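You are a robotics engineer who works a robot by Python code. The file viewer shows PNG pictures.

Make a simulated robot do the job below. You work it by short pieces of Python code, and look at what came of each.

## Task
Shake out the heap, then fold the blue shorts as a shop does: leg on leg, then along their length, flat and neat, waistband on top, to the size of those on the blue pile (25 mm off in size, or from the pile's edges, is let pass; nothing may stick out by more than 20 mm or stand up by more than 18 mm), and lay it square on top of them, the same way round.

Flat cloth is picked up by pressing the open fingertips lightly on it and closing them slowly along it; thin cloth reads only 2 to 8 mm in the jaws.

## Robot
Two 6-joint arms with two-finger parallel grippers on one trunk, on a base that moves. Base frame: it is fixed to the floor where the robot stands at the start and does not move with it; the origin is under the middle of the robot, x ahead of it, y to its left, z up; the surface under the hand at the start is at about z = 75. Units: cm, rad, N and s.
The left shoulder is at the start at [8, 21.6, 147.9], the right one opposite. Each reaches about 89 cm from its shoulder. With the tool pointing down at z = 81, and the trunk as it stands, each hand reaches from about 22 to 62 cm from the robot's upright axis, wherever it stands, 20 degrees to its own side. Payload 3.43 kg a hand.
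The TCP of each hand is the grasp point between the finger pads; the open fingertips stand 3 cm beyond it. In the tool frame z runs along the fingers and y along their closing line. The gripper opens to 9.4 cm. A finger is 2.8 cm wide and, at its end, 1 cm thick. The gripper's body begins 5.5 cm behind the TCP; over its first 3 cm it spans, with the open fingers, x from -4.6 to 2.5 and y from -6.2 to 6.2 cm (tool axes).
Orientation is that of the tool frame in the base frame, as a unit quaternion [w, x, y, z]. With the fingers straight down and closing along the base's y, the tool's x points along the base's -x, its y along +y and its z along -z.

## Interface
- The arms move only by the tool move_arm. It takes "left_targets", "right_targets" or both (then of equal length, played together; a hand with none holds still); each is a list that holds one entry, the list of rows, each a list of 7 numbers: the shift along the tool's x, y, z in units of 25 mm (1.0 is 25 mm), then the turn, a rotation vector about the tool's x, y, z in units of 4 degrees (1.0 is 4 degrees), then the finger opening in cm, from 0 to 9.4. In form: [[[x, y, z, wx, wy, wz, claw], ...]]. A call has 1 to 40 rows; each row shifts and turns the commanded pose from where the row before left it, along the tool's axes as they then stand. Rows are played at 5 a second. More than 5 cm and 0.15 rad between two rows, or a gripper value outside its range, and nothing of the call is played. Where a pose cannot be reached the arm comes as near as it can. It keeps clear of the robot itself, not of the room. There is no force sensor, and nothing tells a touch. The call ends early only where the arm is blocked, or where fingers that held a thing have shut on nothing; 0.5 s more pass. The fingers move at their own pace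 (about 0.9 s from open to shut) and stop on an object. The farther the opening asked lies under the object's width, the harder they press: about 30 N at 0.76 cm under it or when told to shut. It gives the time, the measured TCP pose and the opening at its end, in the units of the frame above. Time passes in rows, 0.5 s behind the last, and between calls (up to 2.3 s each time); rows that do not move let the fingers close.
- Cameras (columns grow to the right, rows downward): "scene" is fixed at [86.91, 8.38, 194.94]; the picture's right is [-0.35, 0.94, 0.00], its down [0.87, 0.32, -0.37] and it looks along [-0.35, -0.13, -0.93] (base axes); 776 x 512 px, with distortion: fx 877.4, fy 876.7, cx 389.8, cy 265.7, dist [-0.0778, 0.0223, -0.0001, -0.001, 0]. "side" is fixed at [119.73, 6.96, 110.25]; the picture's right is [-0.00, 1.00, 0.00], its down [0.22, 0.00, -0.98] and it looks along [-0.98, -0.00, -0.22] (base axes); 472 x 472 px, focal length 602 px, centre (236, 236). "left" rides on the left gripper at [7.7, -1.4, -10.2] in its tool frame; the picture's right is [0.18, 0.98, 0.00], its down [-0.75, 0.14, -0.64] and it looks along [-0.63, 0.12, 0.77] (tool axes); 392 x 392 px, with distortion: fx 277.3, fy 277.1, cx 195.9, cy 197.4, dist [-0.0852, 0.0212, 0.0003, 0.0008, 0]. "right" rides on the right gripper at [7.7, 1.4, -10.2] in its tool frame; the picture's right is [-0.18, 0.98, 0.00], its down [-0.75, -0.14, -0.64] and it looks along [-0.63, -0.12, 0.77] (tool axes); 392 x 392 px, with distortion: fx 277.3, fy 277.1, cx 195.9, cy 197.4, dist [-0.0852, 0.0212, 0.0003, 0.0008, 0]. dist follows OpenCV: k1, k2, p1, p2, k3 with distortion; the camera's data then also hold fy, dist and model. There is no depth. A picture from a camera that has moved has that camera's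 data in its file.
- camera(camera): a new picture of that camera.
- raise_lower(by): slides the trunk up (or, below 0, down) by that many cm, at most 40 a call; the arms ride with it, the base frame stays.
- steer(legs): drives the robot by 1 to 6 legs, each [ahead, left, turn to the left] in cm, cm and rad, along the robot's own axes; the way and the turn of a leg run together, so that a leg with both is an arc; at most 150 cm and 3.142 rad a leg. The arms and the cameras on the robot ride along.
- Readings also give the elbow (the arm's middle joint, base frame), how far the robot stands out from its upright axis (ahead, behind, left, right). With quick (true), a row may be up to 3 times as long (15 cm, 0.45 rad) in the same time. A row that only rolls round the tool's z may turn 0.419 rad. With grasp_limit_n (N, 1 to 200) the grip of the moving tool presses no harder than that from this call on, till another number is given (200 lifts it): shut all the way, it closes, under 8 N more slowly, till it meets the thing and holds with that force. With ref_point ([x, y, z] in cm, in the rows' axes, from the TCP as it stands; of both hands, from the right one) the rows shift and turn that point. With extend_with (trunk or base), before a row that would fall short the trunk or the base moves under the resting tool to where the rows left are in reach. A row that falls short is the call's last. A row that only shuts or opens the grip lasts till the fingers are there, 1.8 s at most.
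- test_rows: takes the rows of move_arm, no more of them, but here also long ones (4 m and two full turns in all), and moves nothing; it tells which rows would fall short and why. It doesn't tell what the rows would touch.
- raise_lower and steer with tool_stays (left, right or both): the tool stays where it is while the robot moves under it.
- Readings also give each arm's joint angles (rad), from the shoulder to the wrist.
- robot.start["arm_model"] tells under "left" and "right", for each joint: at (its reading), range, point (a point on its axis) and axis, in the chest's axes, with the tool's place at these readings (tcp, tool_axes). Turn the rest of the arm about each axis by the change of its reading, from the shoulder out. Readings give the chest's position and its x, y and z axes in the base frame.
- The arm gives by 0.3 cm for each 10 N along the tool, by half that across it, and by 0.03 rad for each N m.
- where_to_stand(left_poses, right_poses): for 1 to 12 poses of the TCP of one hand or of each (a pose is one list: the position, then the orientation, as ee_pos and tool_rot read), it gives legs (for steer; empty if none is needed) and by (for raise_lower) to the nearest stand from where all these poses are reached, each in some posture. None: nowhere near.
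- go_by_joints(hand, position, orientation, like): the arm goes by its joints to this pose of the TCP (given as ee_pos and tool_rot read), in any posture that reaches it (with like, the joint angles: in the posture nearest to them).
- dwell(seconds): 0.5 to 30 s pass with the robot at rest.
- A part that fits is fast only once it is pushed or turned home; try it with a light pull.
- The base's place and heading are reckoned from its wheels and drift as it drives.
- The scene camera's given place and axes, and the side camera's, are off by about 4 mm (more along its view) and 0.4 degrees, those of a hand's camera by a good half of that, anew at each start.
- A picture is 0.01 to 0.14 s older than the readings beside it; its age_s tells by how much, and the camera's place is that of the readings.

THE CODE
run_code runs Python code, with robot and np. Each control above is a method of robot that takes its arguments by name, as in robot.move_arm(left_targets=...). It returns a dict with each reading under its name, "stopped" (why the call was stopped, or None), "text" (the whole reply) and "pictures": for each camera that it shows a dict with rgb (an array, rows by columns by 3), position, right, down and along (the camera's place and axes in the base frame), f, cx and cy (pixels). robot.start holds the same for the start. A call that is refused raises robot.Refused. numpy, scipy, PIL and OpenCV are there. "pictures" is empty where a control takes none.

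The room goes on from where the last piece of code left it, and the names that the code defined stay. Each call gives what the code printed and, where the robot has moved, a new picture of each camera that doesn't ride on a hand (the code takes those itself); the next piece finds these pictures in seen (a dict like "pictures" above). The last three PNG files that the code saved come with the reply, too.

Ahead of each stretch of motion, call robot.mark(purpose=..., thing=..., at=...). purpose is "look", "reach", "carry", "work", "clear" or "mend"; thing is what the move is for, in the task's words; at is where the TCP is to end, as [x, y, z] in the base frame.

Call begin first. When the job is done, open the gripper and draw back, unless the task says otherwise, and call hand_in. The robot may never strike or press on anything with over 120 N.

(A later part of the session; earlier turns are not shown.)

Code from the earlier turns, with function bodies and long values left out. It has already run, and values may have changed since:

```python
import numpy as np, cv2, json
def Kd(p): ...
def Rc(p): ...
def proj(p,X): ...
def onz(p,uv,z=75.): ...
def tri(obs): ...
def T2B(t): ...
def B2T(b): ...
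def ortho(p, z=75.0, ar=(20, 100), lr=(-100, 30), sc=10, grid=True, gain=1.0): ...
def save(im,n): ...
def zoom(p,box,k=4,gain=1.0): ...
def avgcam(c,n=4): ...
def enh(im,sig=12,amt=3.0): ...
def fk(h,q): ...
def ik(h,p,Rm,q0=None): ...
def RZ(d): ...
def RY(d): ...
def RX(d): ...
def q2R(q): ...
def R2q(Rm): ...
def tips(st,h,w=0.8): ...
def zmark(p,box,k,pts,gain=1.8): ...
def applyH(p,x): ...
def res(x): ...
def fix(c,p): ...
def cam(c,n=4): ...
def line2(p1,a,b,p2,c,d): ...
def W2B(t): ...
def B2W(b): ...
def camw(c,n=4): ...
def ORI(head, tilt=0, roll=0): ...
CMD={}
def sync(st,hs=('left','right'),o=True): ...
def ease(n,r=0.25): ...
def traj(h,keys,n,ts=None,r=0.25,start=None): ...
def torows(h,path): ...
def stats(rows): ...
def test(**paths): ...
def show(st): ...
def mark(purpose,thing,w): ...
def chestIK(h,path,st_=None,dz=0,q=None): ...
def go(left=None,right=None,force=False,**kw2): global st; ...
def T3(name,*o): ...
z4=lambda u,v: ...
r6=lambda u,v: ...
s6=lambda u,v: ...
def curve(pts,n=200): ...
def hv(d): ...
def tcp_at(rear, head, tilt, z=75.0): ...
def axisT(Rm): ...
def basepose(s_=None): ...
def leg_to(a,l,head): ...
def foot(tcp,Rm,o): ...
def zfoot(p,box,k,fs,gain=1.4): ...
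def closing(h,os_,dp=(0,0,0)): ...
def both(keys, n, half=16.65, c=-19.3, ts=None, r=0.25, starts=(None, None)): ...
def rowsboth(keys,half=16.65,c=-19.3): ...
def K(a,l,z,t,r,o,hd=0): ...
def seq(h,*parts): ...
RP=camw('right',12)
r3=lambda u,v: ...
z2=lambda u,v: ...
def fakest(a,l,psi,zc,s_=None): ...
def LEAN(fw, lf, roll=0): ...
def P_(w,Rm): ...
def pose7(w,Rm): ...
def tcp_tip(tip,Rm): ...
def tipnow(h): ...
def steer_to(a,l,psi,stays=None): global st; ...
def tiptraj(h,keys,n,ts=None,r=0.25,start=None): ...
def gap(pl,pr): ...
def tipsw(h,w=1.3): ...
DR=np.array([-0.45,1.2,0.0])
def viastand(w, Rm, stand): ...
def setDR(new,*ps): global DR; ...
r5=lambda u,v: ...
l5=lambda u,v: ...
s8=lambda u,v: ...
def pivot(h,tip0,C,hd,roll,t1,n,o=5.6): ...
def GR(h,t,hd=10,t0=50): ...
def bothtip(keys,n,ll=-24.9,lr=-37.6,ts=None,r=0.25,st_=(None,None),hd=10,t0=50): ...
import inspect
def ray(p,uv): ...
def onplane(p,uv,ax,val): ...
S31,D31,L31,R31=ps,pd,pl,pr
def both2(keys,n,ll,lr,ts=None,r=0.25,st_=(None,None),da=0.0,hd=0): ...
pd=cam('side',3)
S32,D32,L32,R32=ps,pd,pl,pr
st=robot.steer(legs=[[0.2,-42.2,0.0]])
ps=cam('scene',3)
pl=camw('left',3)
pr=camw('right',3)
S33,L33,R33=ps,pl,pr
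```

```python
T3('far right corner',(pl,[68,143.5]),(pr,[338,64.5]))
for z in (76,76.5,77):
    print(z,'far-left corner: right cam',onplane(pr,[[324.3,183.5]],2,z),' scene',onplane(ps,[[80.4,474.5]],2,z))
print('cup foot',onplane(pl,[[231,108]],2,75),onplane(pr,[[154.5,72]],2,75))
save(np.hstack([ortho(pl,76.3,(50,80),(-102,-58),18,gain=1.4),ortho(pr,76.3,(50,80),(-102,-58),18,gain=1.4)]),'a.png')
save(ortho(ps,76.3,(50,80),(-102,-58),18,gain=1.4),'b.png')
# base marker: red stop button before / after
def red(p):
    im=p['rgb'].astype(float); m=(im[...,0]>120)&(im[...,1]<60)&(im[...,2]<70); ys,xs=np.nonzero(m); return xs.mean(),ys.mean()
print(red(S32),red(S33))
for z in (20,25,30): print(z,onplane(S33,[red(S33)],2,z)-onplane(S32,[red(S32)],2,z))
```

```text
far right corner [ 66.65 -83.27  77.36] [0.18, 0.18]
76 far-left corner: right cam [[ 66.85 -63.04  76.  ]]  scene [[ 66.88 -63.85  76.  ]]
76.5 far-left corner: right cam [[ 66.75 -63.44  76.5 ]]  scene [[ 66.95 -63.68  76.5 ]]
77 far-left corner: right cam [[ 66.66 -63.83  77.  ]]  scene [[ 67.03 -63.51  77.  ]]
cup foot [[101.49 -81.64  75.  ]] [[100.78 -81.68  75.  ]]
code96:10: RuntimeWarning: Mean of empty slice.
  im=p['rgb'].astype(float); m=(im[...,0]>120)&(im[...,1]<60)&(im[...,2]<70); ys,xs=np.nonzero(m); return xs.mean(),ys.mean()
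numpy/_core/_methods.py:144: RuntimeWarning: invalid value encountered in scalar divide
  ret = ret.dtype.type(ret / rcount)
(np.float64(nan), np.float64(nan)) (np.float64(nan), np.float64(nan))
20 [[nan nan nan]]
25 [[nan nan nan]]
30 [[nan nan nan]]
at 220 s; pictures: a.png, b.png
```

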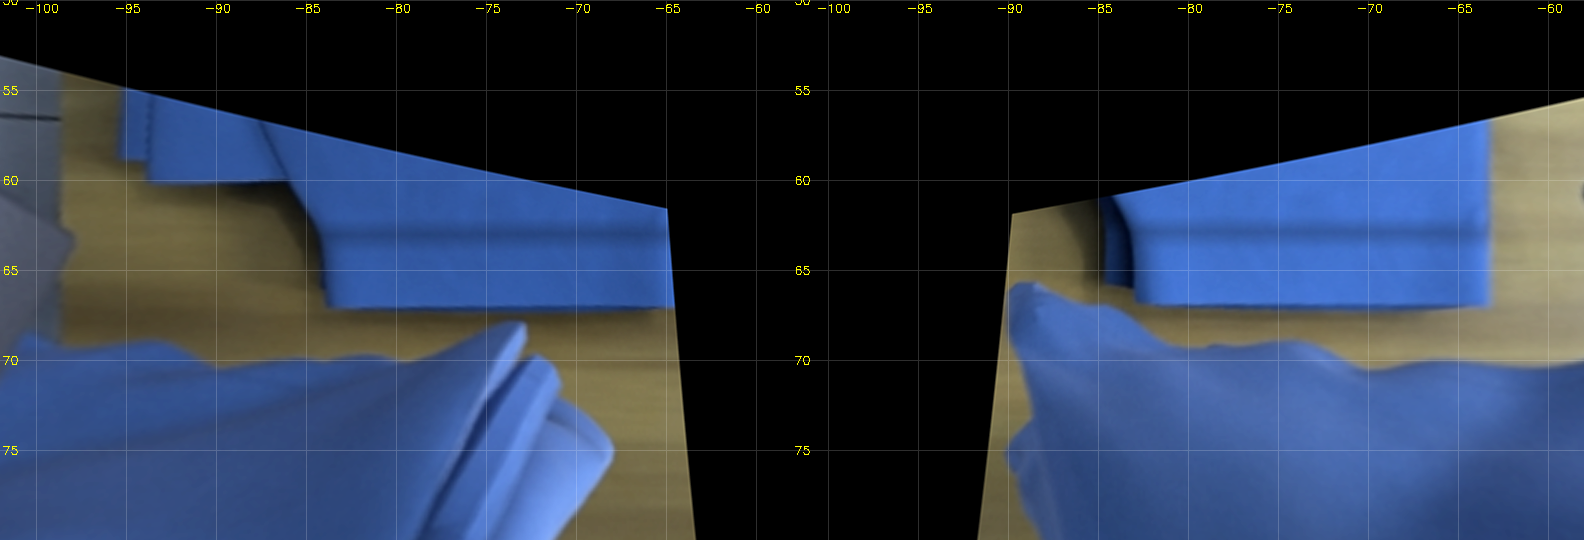

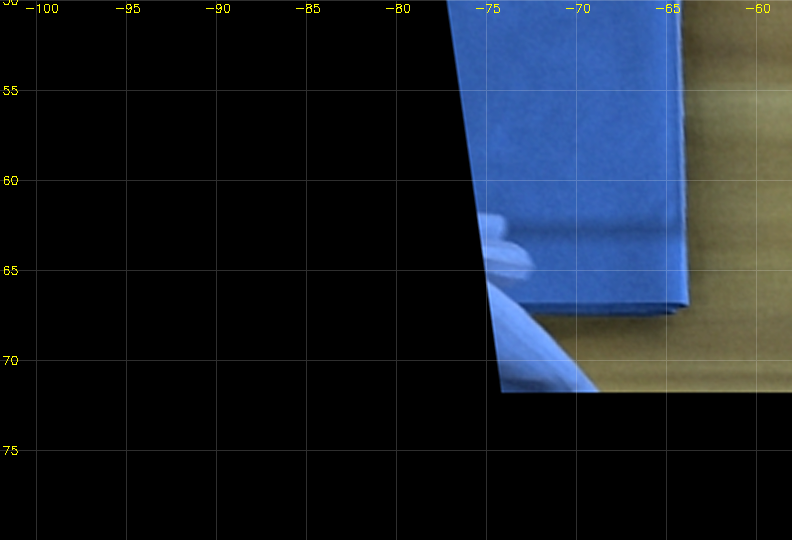

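```python
setDR(DR+np.array([0.3,0.4,0]),pl,pr); print(DR,tipnow('left'),tipnow('right'))
save(zoom(ps,(0,420,80,512),8,1.6),'a.png')
T3('inner hem lower leg',(pl,[68.5,72]),(ps,[9,440]))
T3('inner hem upper leg',(pl,[84,60]),(ps,[17,459]))
for L in (16,17,18,19):
    D=ray(pr,[[349,4]])[0]; o=pr['position']; t=W2B(tipnow('right'))+T2B(DR)
    s_=np.linspace(10,45,400); X=o+s_[:,None]*D; i=np.argmin(abs(np.linalg.norm(X-t,axis=1)-L)); print(L,B2T(X[i]))
```

```text
[0.4  0.75 0.  ] [ 68.45 -66.84 106.94] [ 68.16 -87.04 106.86]
inner hem lower leg [ 65.06 -67.6   91.57] [0.02, 0.02]
inner hem upper leg [ 66.98 -67.21  89.5 ] [0.0, 0.0]
16 [ 63.61 -91.45  92.15]
17 [ 63.82 -91.29  90.95]
18 [ 64.02 -91.15  89.84]
19 [ 64.21 -91.    88.72]
at 220 s; pictures: a.png
```

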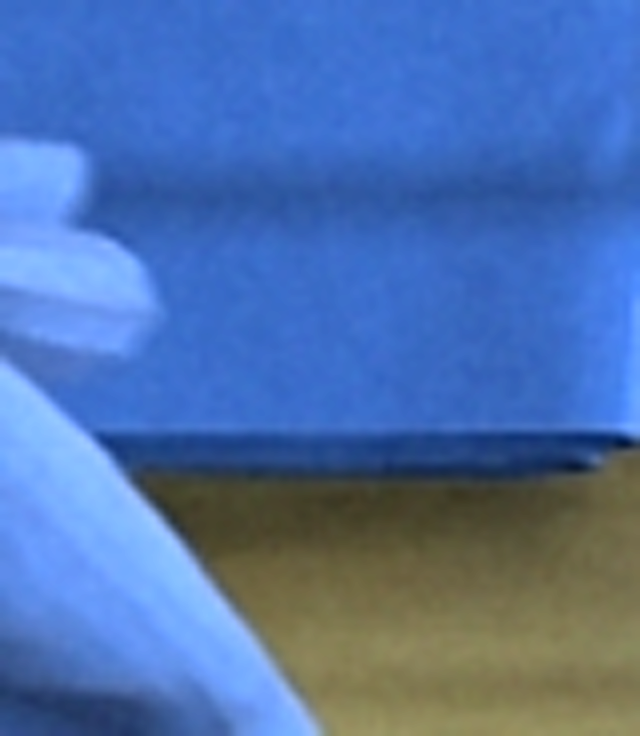

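```python
L2_,R2_=-66.5,-86.65
d1=both2([(73,105.5,37,0),(74.5,102,40,0),(72.5,99,42,0),(67.5,95.6,45,0),(58,92.0,48,0)],17,L2_,R2_,da=0.1)
for i,h in enumerate(('left','right')):
    print(chestIK(h,d1[i])[[0,3,5,8,12,16]])
print(stats(torows('left',d1[0])))
mark('carry','blue shorts: lay on the blue pile',tcp_tip([42.6,L2_,79.3],ORI(0,58,-90)))
go(left=d1[0],right=d1[1])
ps=cam('scene',3); pl=camw('left',3); pr=camw('right',3)
S34,L34,R34=ps,pl,pr
save(np.hstack([zoom(pl,(0,0,392,392),2,1.2),zoom(pr,(0,0,392,392),2,1.5)]),'b.png')
save(zmark(ps,(0,250,160,512),4,tipsw('left')),'a.png')
```

```text
[[-0.24  0.86  1.08 -0.14 -1.35 -1.35  0.  ]
 [-0.22  0.97  0.81 -0.15 -1.14 -1.33  0.  ]
 [-0.22  0.98  0.63 -0.18 -0.93 -1.29  0.  ]
 [-0.24  0.73  0.95 -0.21 -0.95 -1.27  0.  ]
 [-0.28  0.45  1.29 -0.25 -0.97 -1.23  0.  ]
 [-0.31  0.3   1.47 -0.29 -0.97 -1.19  0.  ]]
[[-0.14  0.82  1.16 -0.09 -1.38 -1.43  0.  ]
 [-0.14  0.92  0.9  -0.09 -1.18 -1.43  0.  ]
 [-0.14  0.94  0.73 -0.1  -0.97 -1.41  0.  ]
 [-0.15  0.7   1.   -0.12 -0.96 -1.39  0.  ]
 [-0.18  0.42  1.34 -0.15 -0.96 -1.36  0.  ]
 [-0.2   0.26  1.51 -0.17 -0.95 -1.34  0.  ]]
(np.float64(2.18), np.float64(0.028))
left W [ 55.71 -66.64  94.14] err [-0.06 -0.14  0.13] rot err 0.2 open 1.03 q [-0.314, 0.297, 0.0, 1.473, -0.284, -0.979, -1.194]
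right W [ 55.81 -86.79  94.1 ] err [-0.06 -0.14  0.09] rot err 0.3 open 0.99 q [-0.197, 0.262, 0.0, 1.52, -0.171, -0.962, -1.339]
clock 224.9 chest [-11.21 -73.84 138.91] stopped None
["left joints allow a turn about the tool's z of: [1.745, -4.189]", "right joints allow a turn about the tool's z of: [4.363, -1.571]"]
at 225 s; pictures: scene, side, b.png, a.png
```

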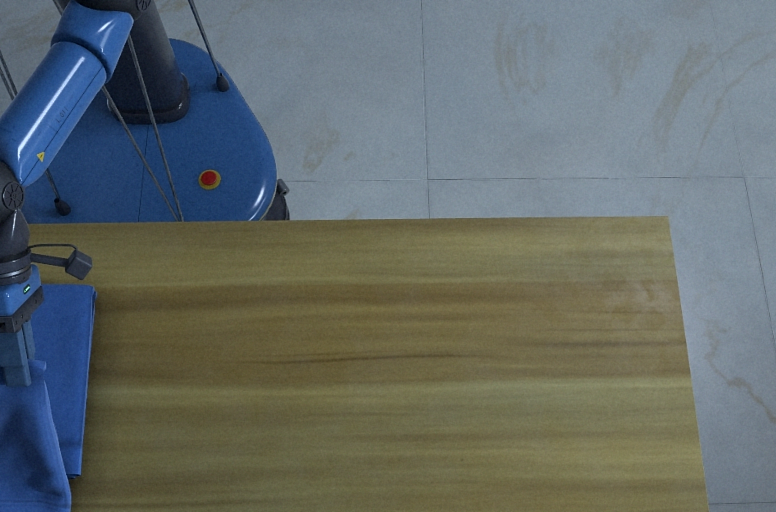

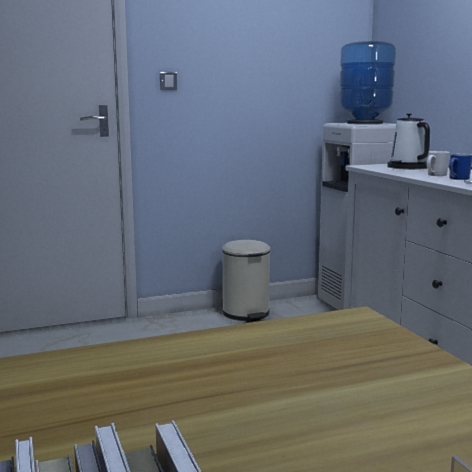

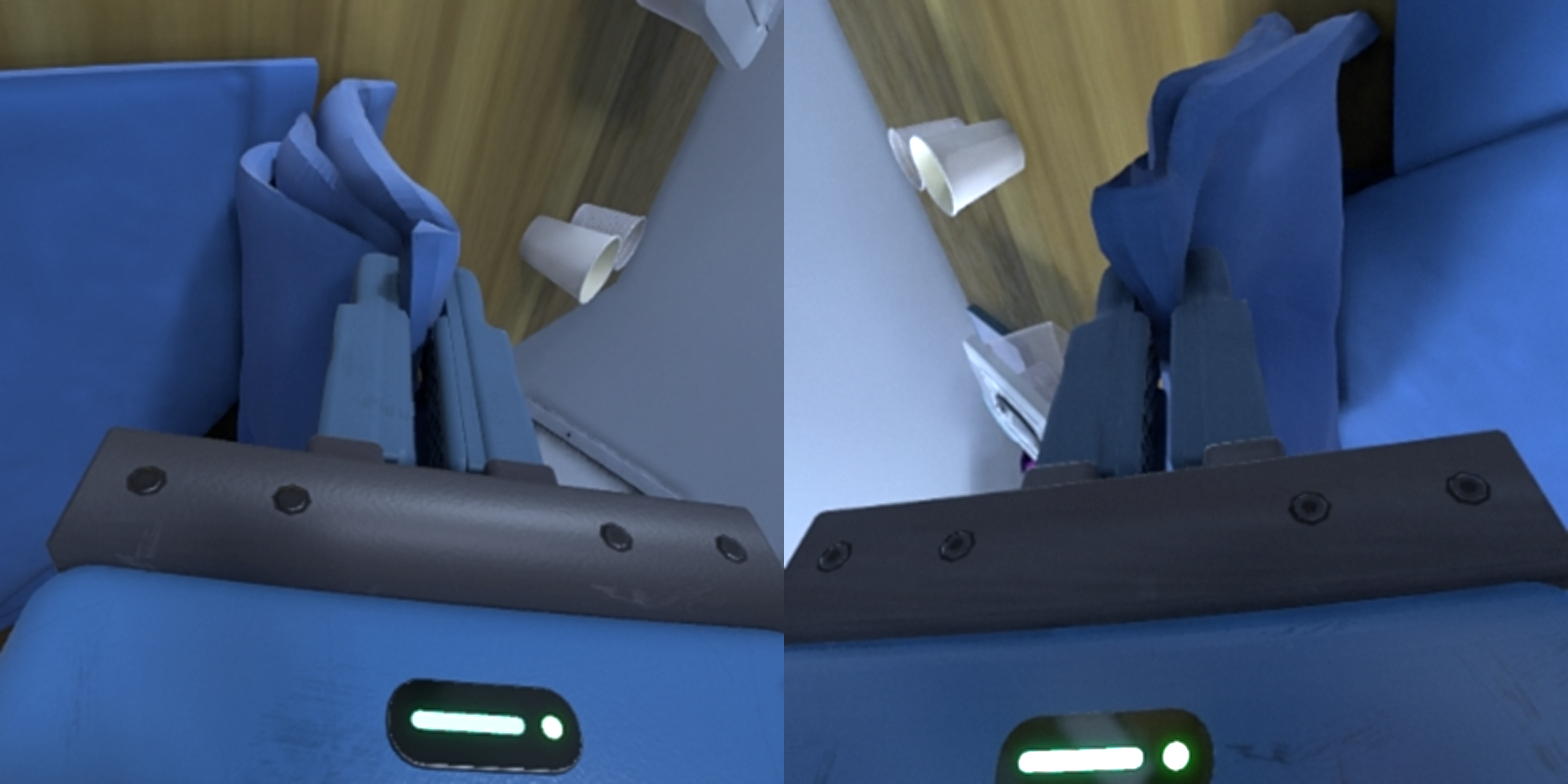

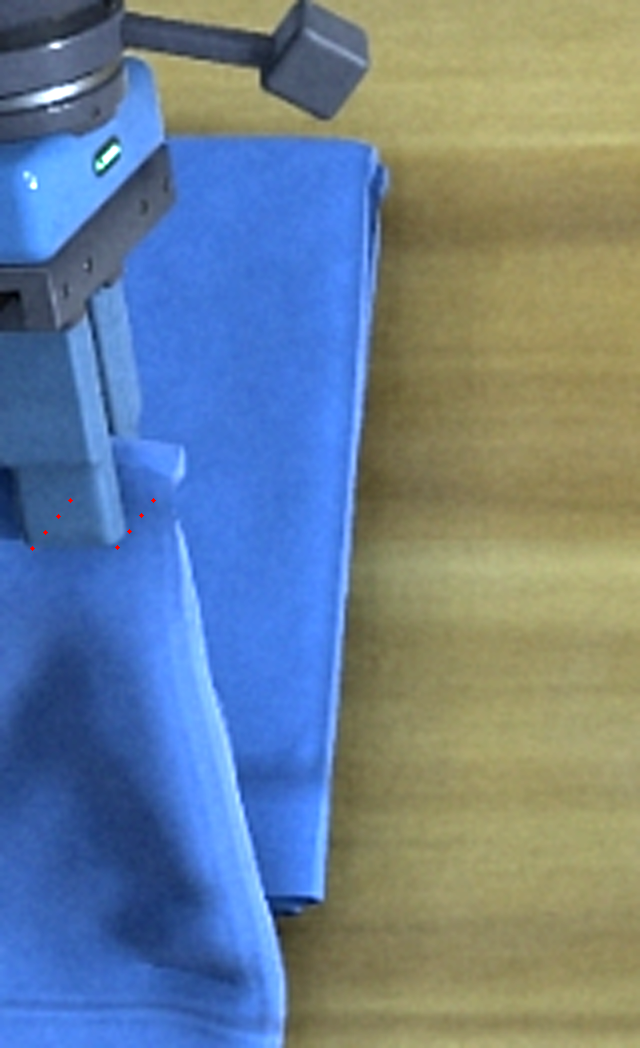

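```python
pr=camw('right',6); pl=camw('left',6)
save(np.hstack([zoom(pl,(100,20,220,140),6,1.5),zoom(pr,(200,0,320,120),6,2.2)]),'a.png')
print(onplane(pr,[[296,14],[288,6],[278,30]],2,75.3))
print(onplane(pl,[[136,72],[152,57],[197,41]],2,77.3), onplane(pl,[[197,41]],2,76))
```

```text
[[ 62.17 -90.28  75.3 ]
 [ 62.95 -90.92  75.3 ]
 [ 64.01 -89.02  75.3 ]]
[[ 64.74 -67.52  77.3 ]
 [ 66.64 -66.2   77.3 ]
 [ 73.06 -64.77  77.3 ]] [[ 74.58 -65.11  76.  ]]
at 225 s; pictures: a.png
```

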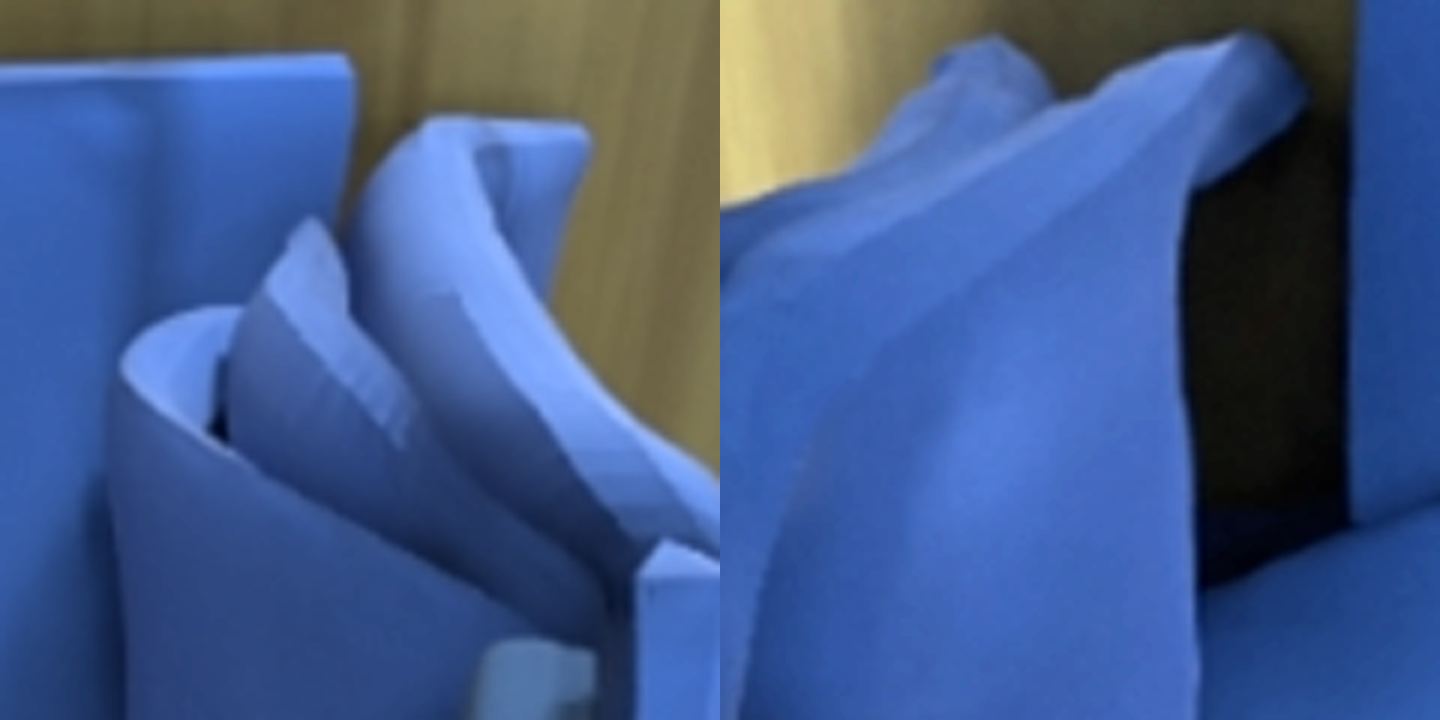

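```python
L2_,R2_=-66.45,-86.6
d2=both2([(53,90.6,50,0),(48,86.6,54,0),(44.4,82.3,57,0),(42.6,79.4,59,0)],14,L2_,R2_,da=0.45)
# turn both hands with the grip line (1.8 deg in all)
d2=(tiptraj('left',[([a,L2_,z],ORI(1.6*f,t,-90),0) for a,z,t,f in [(53,90.6,50,.3),(48,86.6,54,.6),(44.3,82.3,57,.9),(42.45,79.4,59,1)]],14),
    tiptraj('right',[([a+0.45*f,R2_,z],ORI(1.6*f,t,90),0) for a,z,t,f in [(53,90.6,50,.4),(48,86.6,54,.7),(44.3,82.3,57,.9),(42.45,79.4,59,1)]],14))
go(left=d2[0],right=d2[1])
ps=cam('scene',3); pl=camw('left',3); pr=camw('right',3)
S35,L35,R35=ps,pl,pr
save(np.hstack([zoom(pl,(0,0,392,392),2,1.2),zoom(pr,(0,0,392,392),2,1.5)]),'b.png')
save(zmark(ps,(0,250,160,512),4,tipsw('left')),'a.png')
save(ortho(ps,78.2,(35,72),(-82,-58),24,gain=1.8),'c.png')
```

```text
left W [ 39.84 -66.65  81.13] err [-0.04 -0.13  0.18] rot err 0.4 open 0.99 q [-0.52, -0.12, 0.0, 1.464, -0.922, -0.592, -0.435]
right W [ 40.29 -86.74  81.05] err [-0.04 -0.06  0.1 ] rot err 0.3 open 0.99 q [-0.309, -0.176, 0.0, 1.511, -0.661, -0.396, -0.798]
clock 228.0 chest [-11.25 -73.85 138.91] stopped None
["left joints allow a turn about the tool's z of: [2.443, -3.316]", "right joints allow a turn about the tool's z of: [3.84, -2.094]"]
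at 228 s; pictures: scene, side, b.png, a.png, c.png
```

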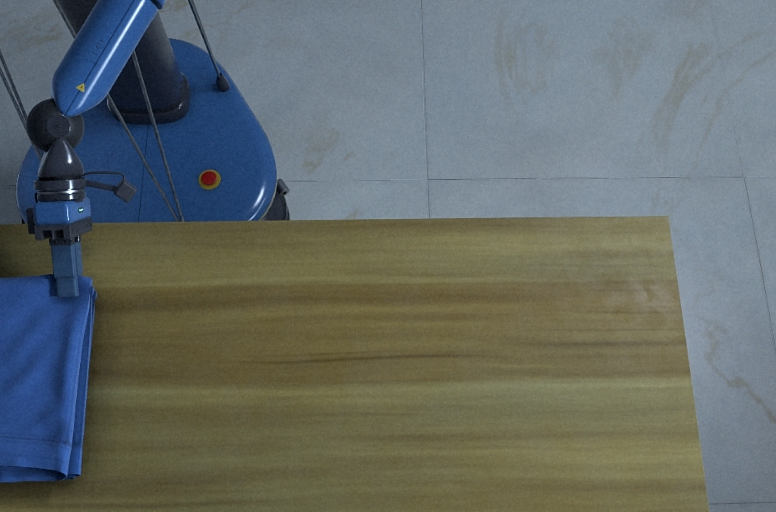

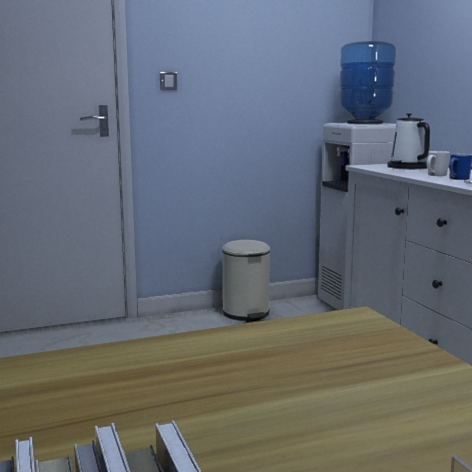

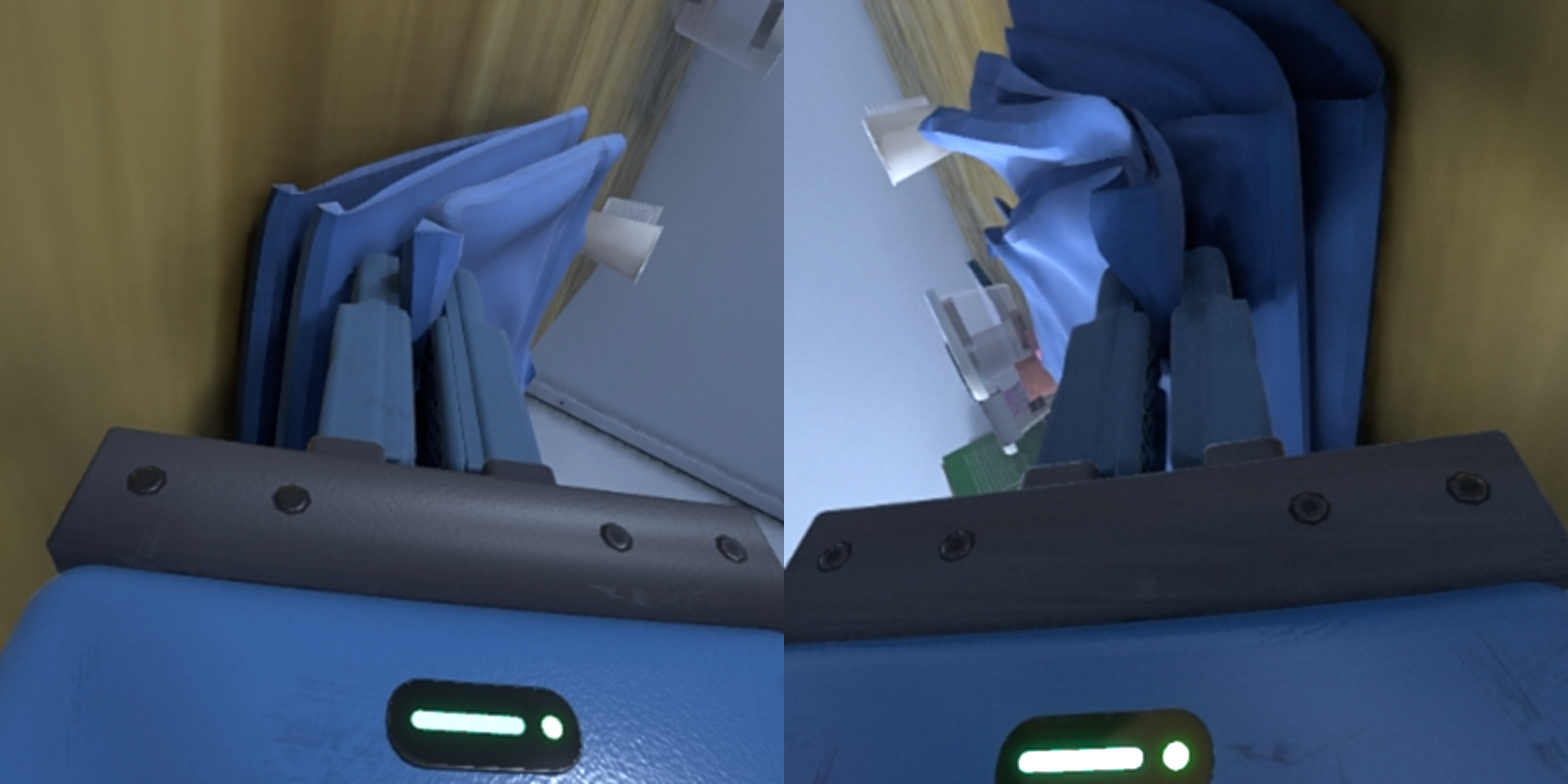

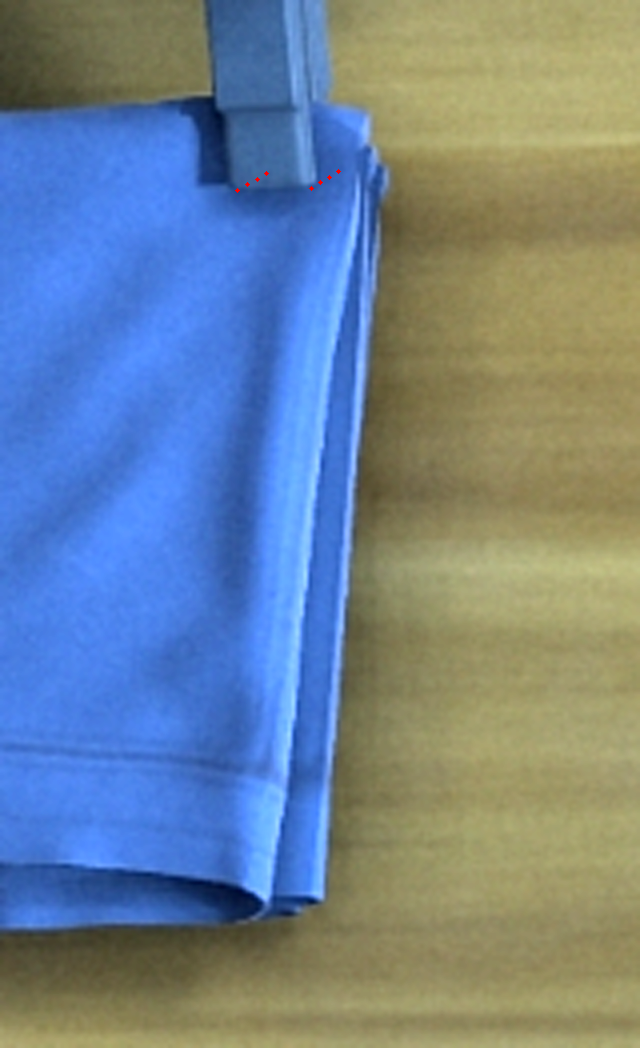

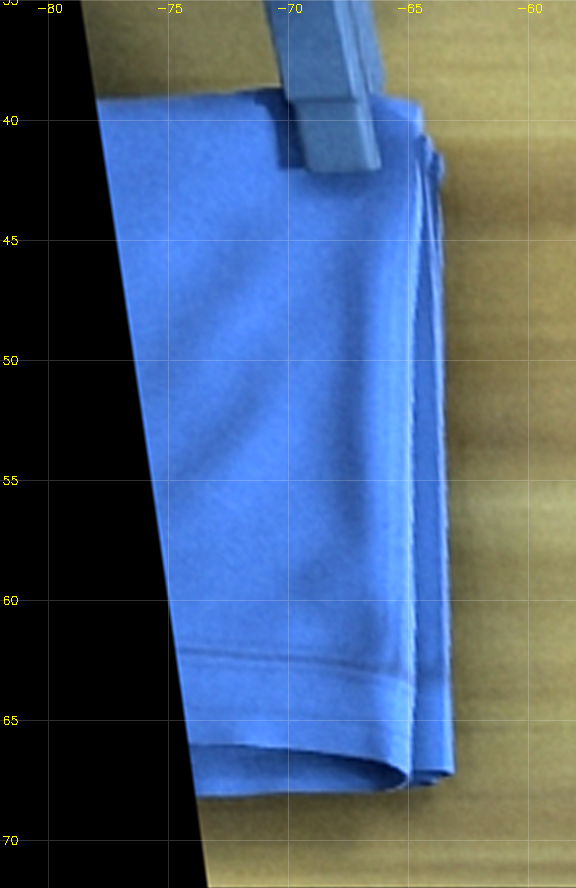

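```python
pr=camw('right',6); R35=pr
save(zoom(pr,(40,0,320,180),5,2.0),'a.png')
save(np.hstack([zoom(L33,(0,130,90,230),7,1.8),zoom(R34,(280,0,392,100),7,1.8)]),'b.png')
save(zoom(RP,(130,150,290,215),9,1.5),'c.png')
```

```text
at 228 s; pictures: a.png, b.png, c.png
```

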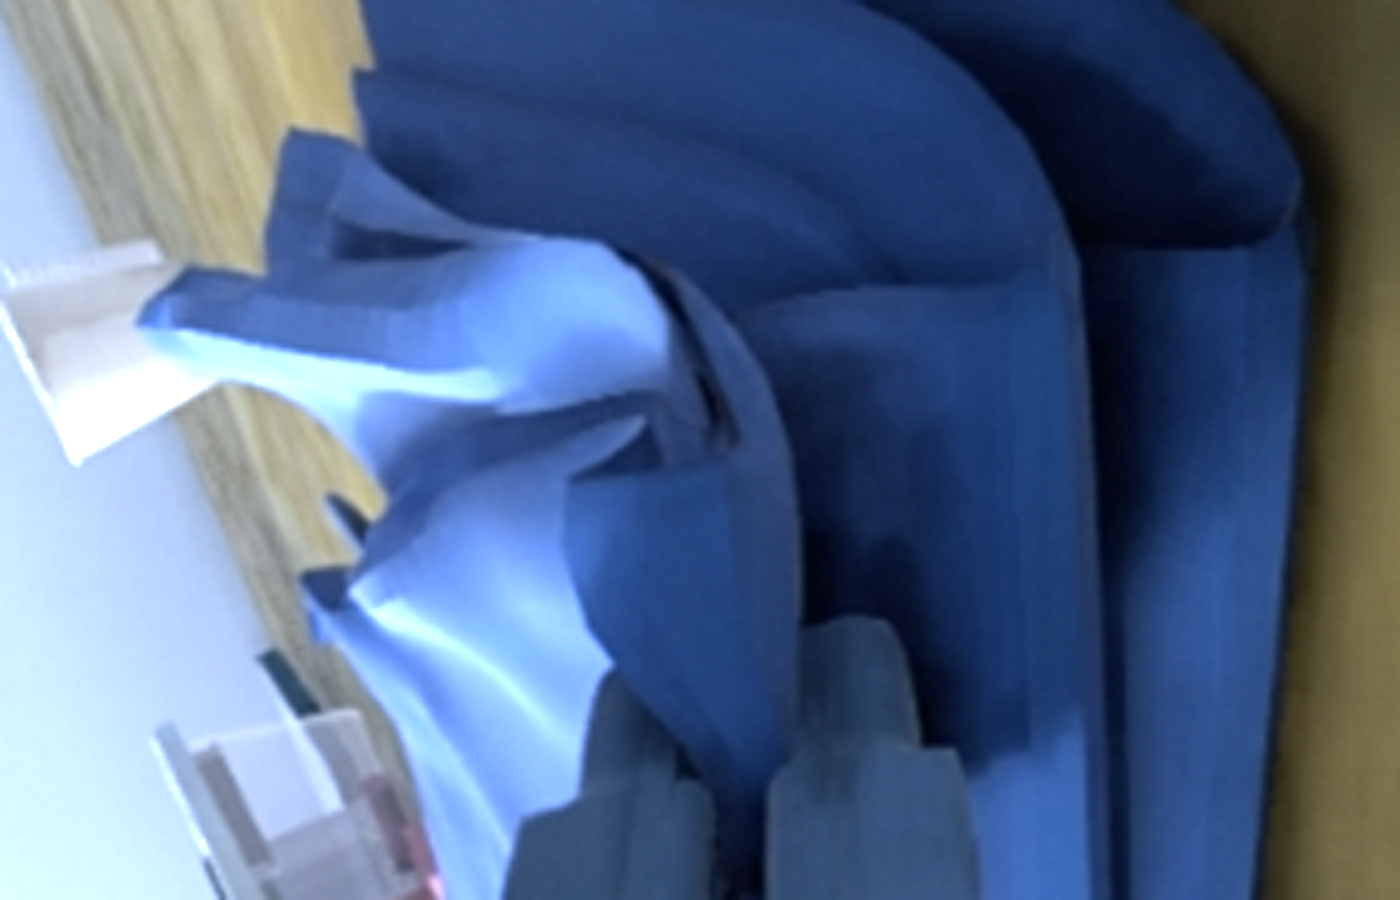

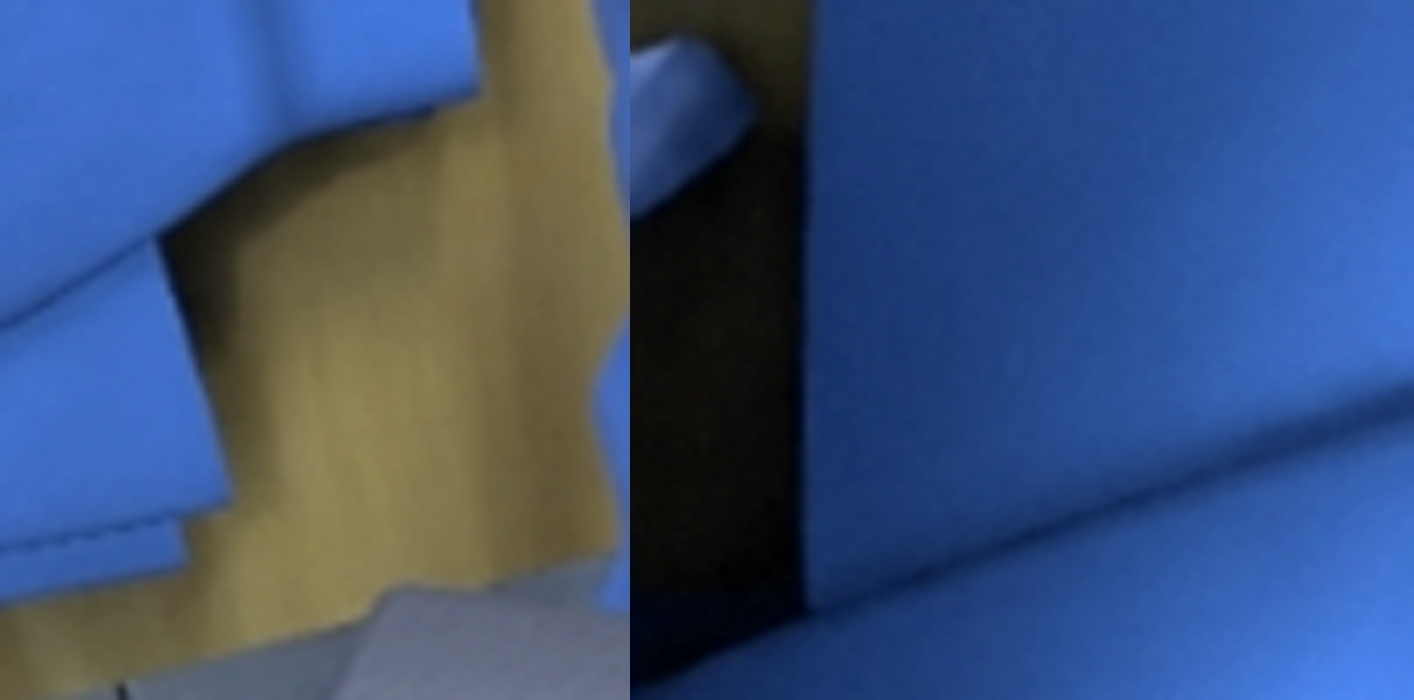

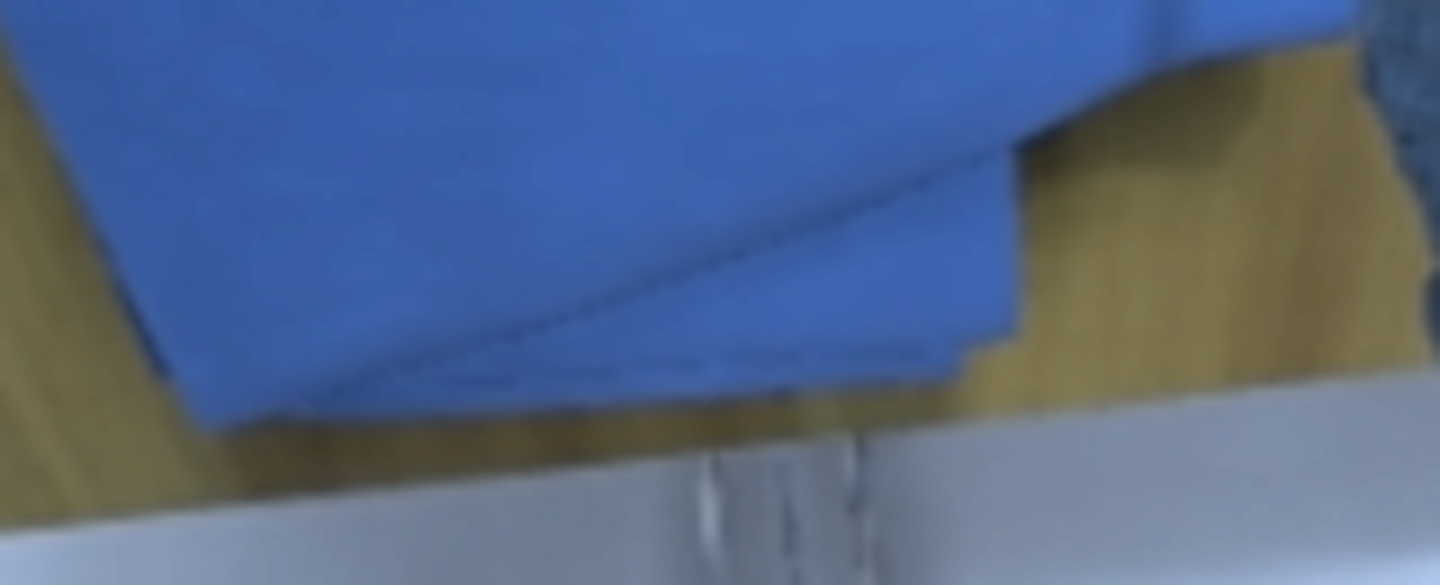

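```python
T3('pile top hem corner',(L33,[33.0,201.5]),(R35,[111.0,14.0]))
T3('pile top hem corner RP',(L33,[33.0,201.5]),(RP,[130+1015/9,150+335/9]),(R35,[111.0,14.0]))
T3('pile near right top',(RP,[130+212/9,150+432/9]),(R35,[40+1045/5,268/5]))
for z in (76.3,76.8,77.3,77.8): print(z,'my lower hem corner',onplane(R35,[[97.8,25.2]],2,z))
for a in (58.5,59.5,60.5): print(a,onplane(R35,[[97.8,25.2],[67,64.2]],0,a))
print(B2T(R35['position']),B2T(L35['position']))
T3('pile near left top',(L35,[163,102]),(S35,[93,286.5]))
T3('pile near left lower',(L35,[141,92.5]),(S35,[96.5,292]))
T3('pile far left top',(L35,[292.5,54]),(S35,[80.4,474.5]))
T3('mine far left',(L35,[312,69]),(S35,[67.5,477]))
T3('mine near left',(L35,[207.5,110]),(S35,[92,278]))
```

```text
pile top hem corner [ 60.41 -92.73  76.81] [0.24, 0.24]
pile top hem corner RP [ 59.74 -92.79  77.04] [0.72, 0.69, 0.28]
pile near right top [ 39.62 -91.65  77.8 ] [0.01, 0.01]
76.3 my lower hem corner [[ 68.64 -91.28  76.3 ]]
76.8 my lower hem corner [[ 66.42 -91.47  76.8 ]]
77.3 my lower hem corner [[ 64.19 -91.66  77.3 ]]
77.8 my lower hem corner [[ 61.96 -91.85  77.8 ]]
58.5 [[ 58.5  -92.15  78.58]
 [ 58.5  -90.02  82.25]]
59.5 [[ 59.5  -92.06  78.35]
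 [ 59.5  -89.86  82.16]]
60.5 [[ 60.5  -91.98  78.13]
 [ 60.5  -89.69  82.07]]
[ 30.94 -94.53  84.76] [ 29.78 -59.13  84.82]
pile near left top [ 40.55 -64.17  77.66] [0.19, 0.19]
pile near left lower [ 40.79 -64.2   76.09] [0.11, 0.11]
pile far left top [ 67.04 -63.52  77.16] [0.06, 0.06]
mine far left [ 67.74 -64.38  79.87] [0.17, 0.17]
mine near left [ 40.21 -63.57  80.17] [0.2, 0.2]
at 228 s; pictures: none, as the robot has not moved
```

```python
rel={}
for h in('left','right'):
    p,Rm,o=CMD[h]; n_=T2B(np.array([np.cos(np.radians(59)),0,np.sin(np.radians(59))]))
    rows=[(p+n_*d,Rm,oo) for d,oo in [(0.45,1.8),(1.1,3.1),(1.75,4.4),(2.2,5.4)]]
    q=rows[-1][0]
    rows+=[(q+T2B(np.array([da,0,dz])),Rm,5.4) for da,dz in [(-0.3,0),(-1.0,-0.05),(-2.0,-0.1),(-3.1,-0.1),(-4.2,0.0),(-5.2,0.3),(-5.8,0.8)]]
    rel[h]=rows
mark('clear','blue shorts: let go on the pile',B2W(rel['left'][-1][0]))
go(left=rel['left'],right=rel['right'])
ps=cam('scene',4); pl=camw('left',4); pr=camw('right',4)
S36,L36,R36=ps,pl,pr
save(np.hstack([zoom(pl,(0,0,392,392),2,1.2),zoom(pr,(0,0,392,392),2,1.7)]),'b.png')
save(ortho(ps,78.5,(35,72),(-82,-58),24,gain=1.8),'c.png')
```

```text
left W [ 35.12 -66.62  83.75] err [-0.09 -0.1   0.12] rot err 0.3 open 5.36 q [-0.616, -0.246, 0.0, 1.665, -0.901, -0.719, -0.436]
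right W [ 35.58 -86.74  83.6 ] err [-0.08 -0.07 -0.03] rot err 0.3 open 5.4 q [-0.37, -0.316, 0.0, 1.712, -0.66, -0.485, -0.784]
clock 231.2 chest [-11.29 -73.85 138.91] stopped None
["left joints allow a turn about the tool's z of: [2.443, -3.316]", "right joints allow a turn about the tool's z of: [3.665, -2.094]"]
at 231 s; pictures: scene, side, b.png, c.png
```

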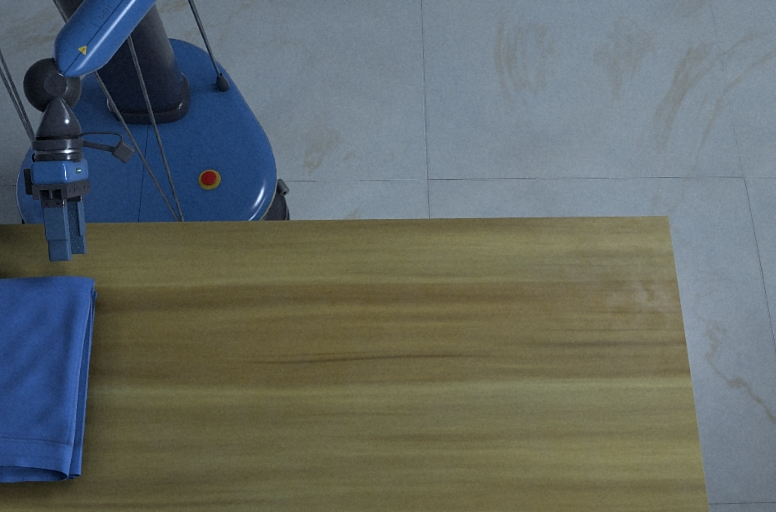

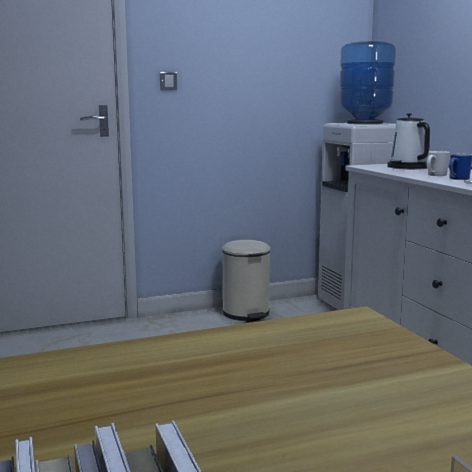

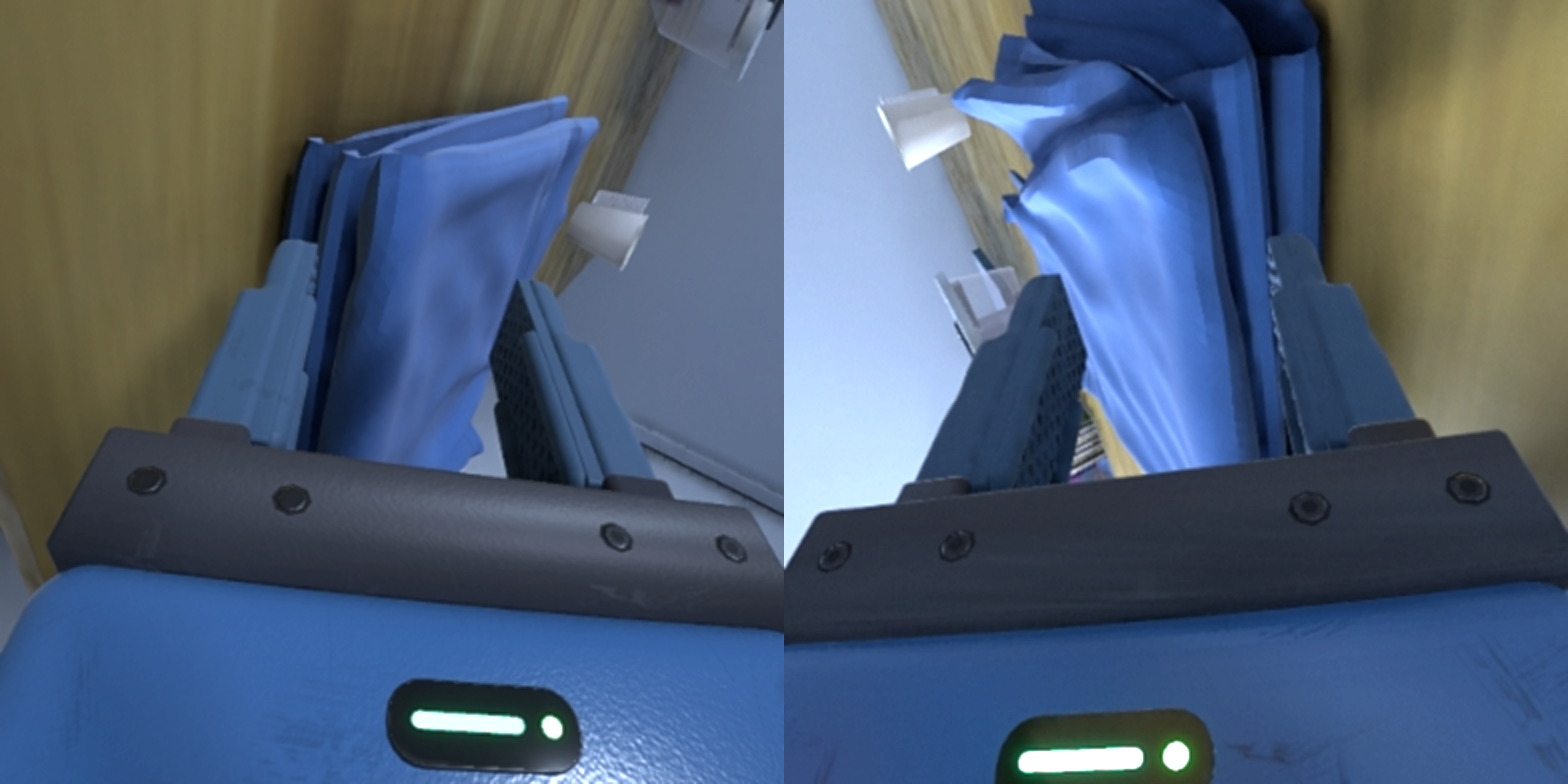

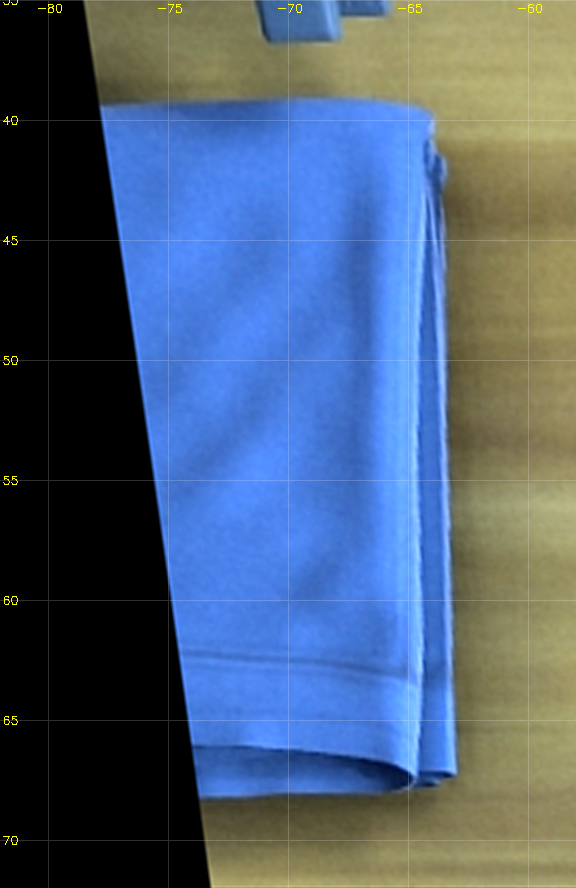

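```python
def rotz(p,box,k,gain,d):
    im=zoom(p,box,k,gain); return im
save(zoom(pr,(70,0,290,200),5,1.9),'a.png')
save(zoom(pl,(130,30,330,250),5,1.5),'b.png')
print(B2T(pr['position']),B2T(pl['position']))
```

```text
[ 26.25 -94.54  87.33] [ 25.03 -59.17  87.47]
at 231 s; pictures: a.png, b.png
```

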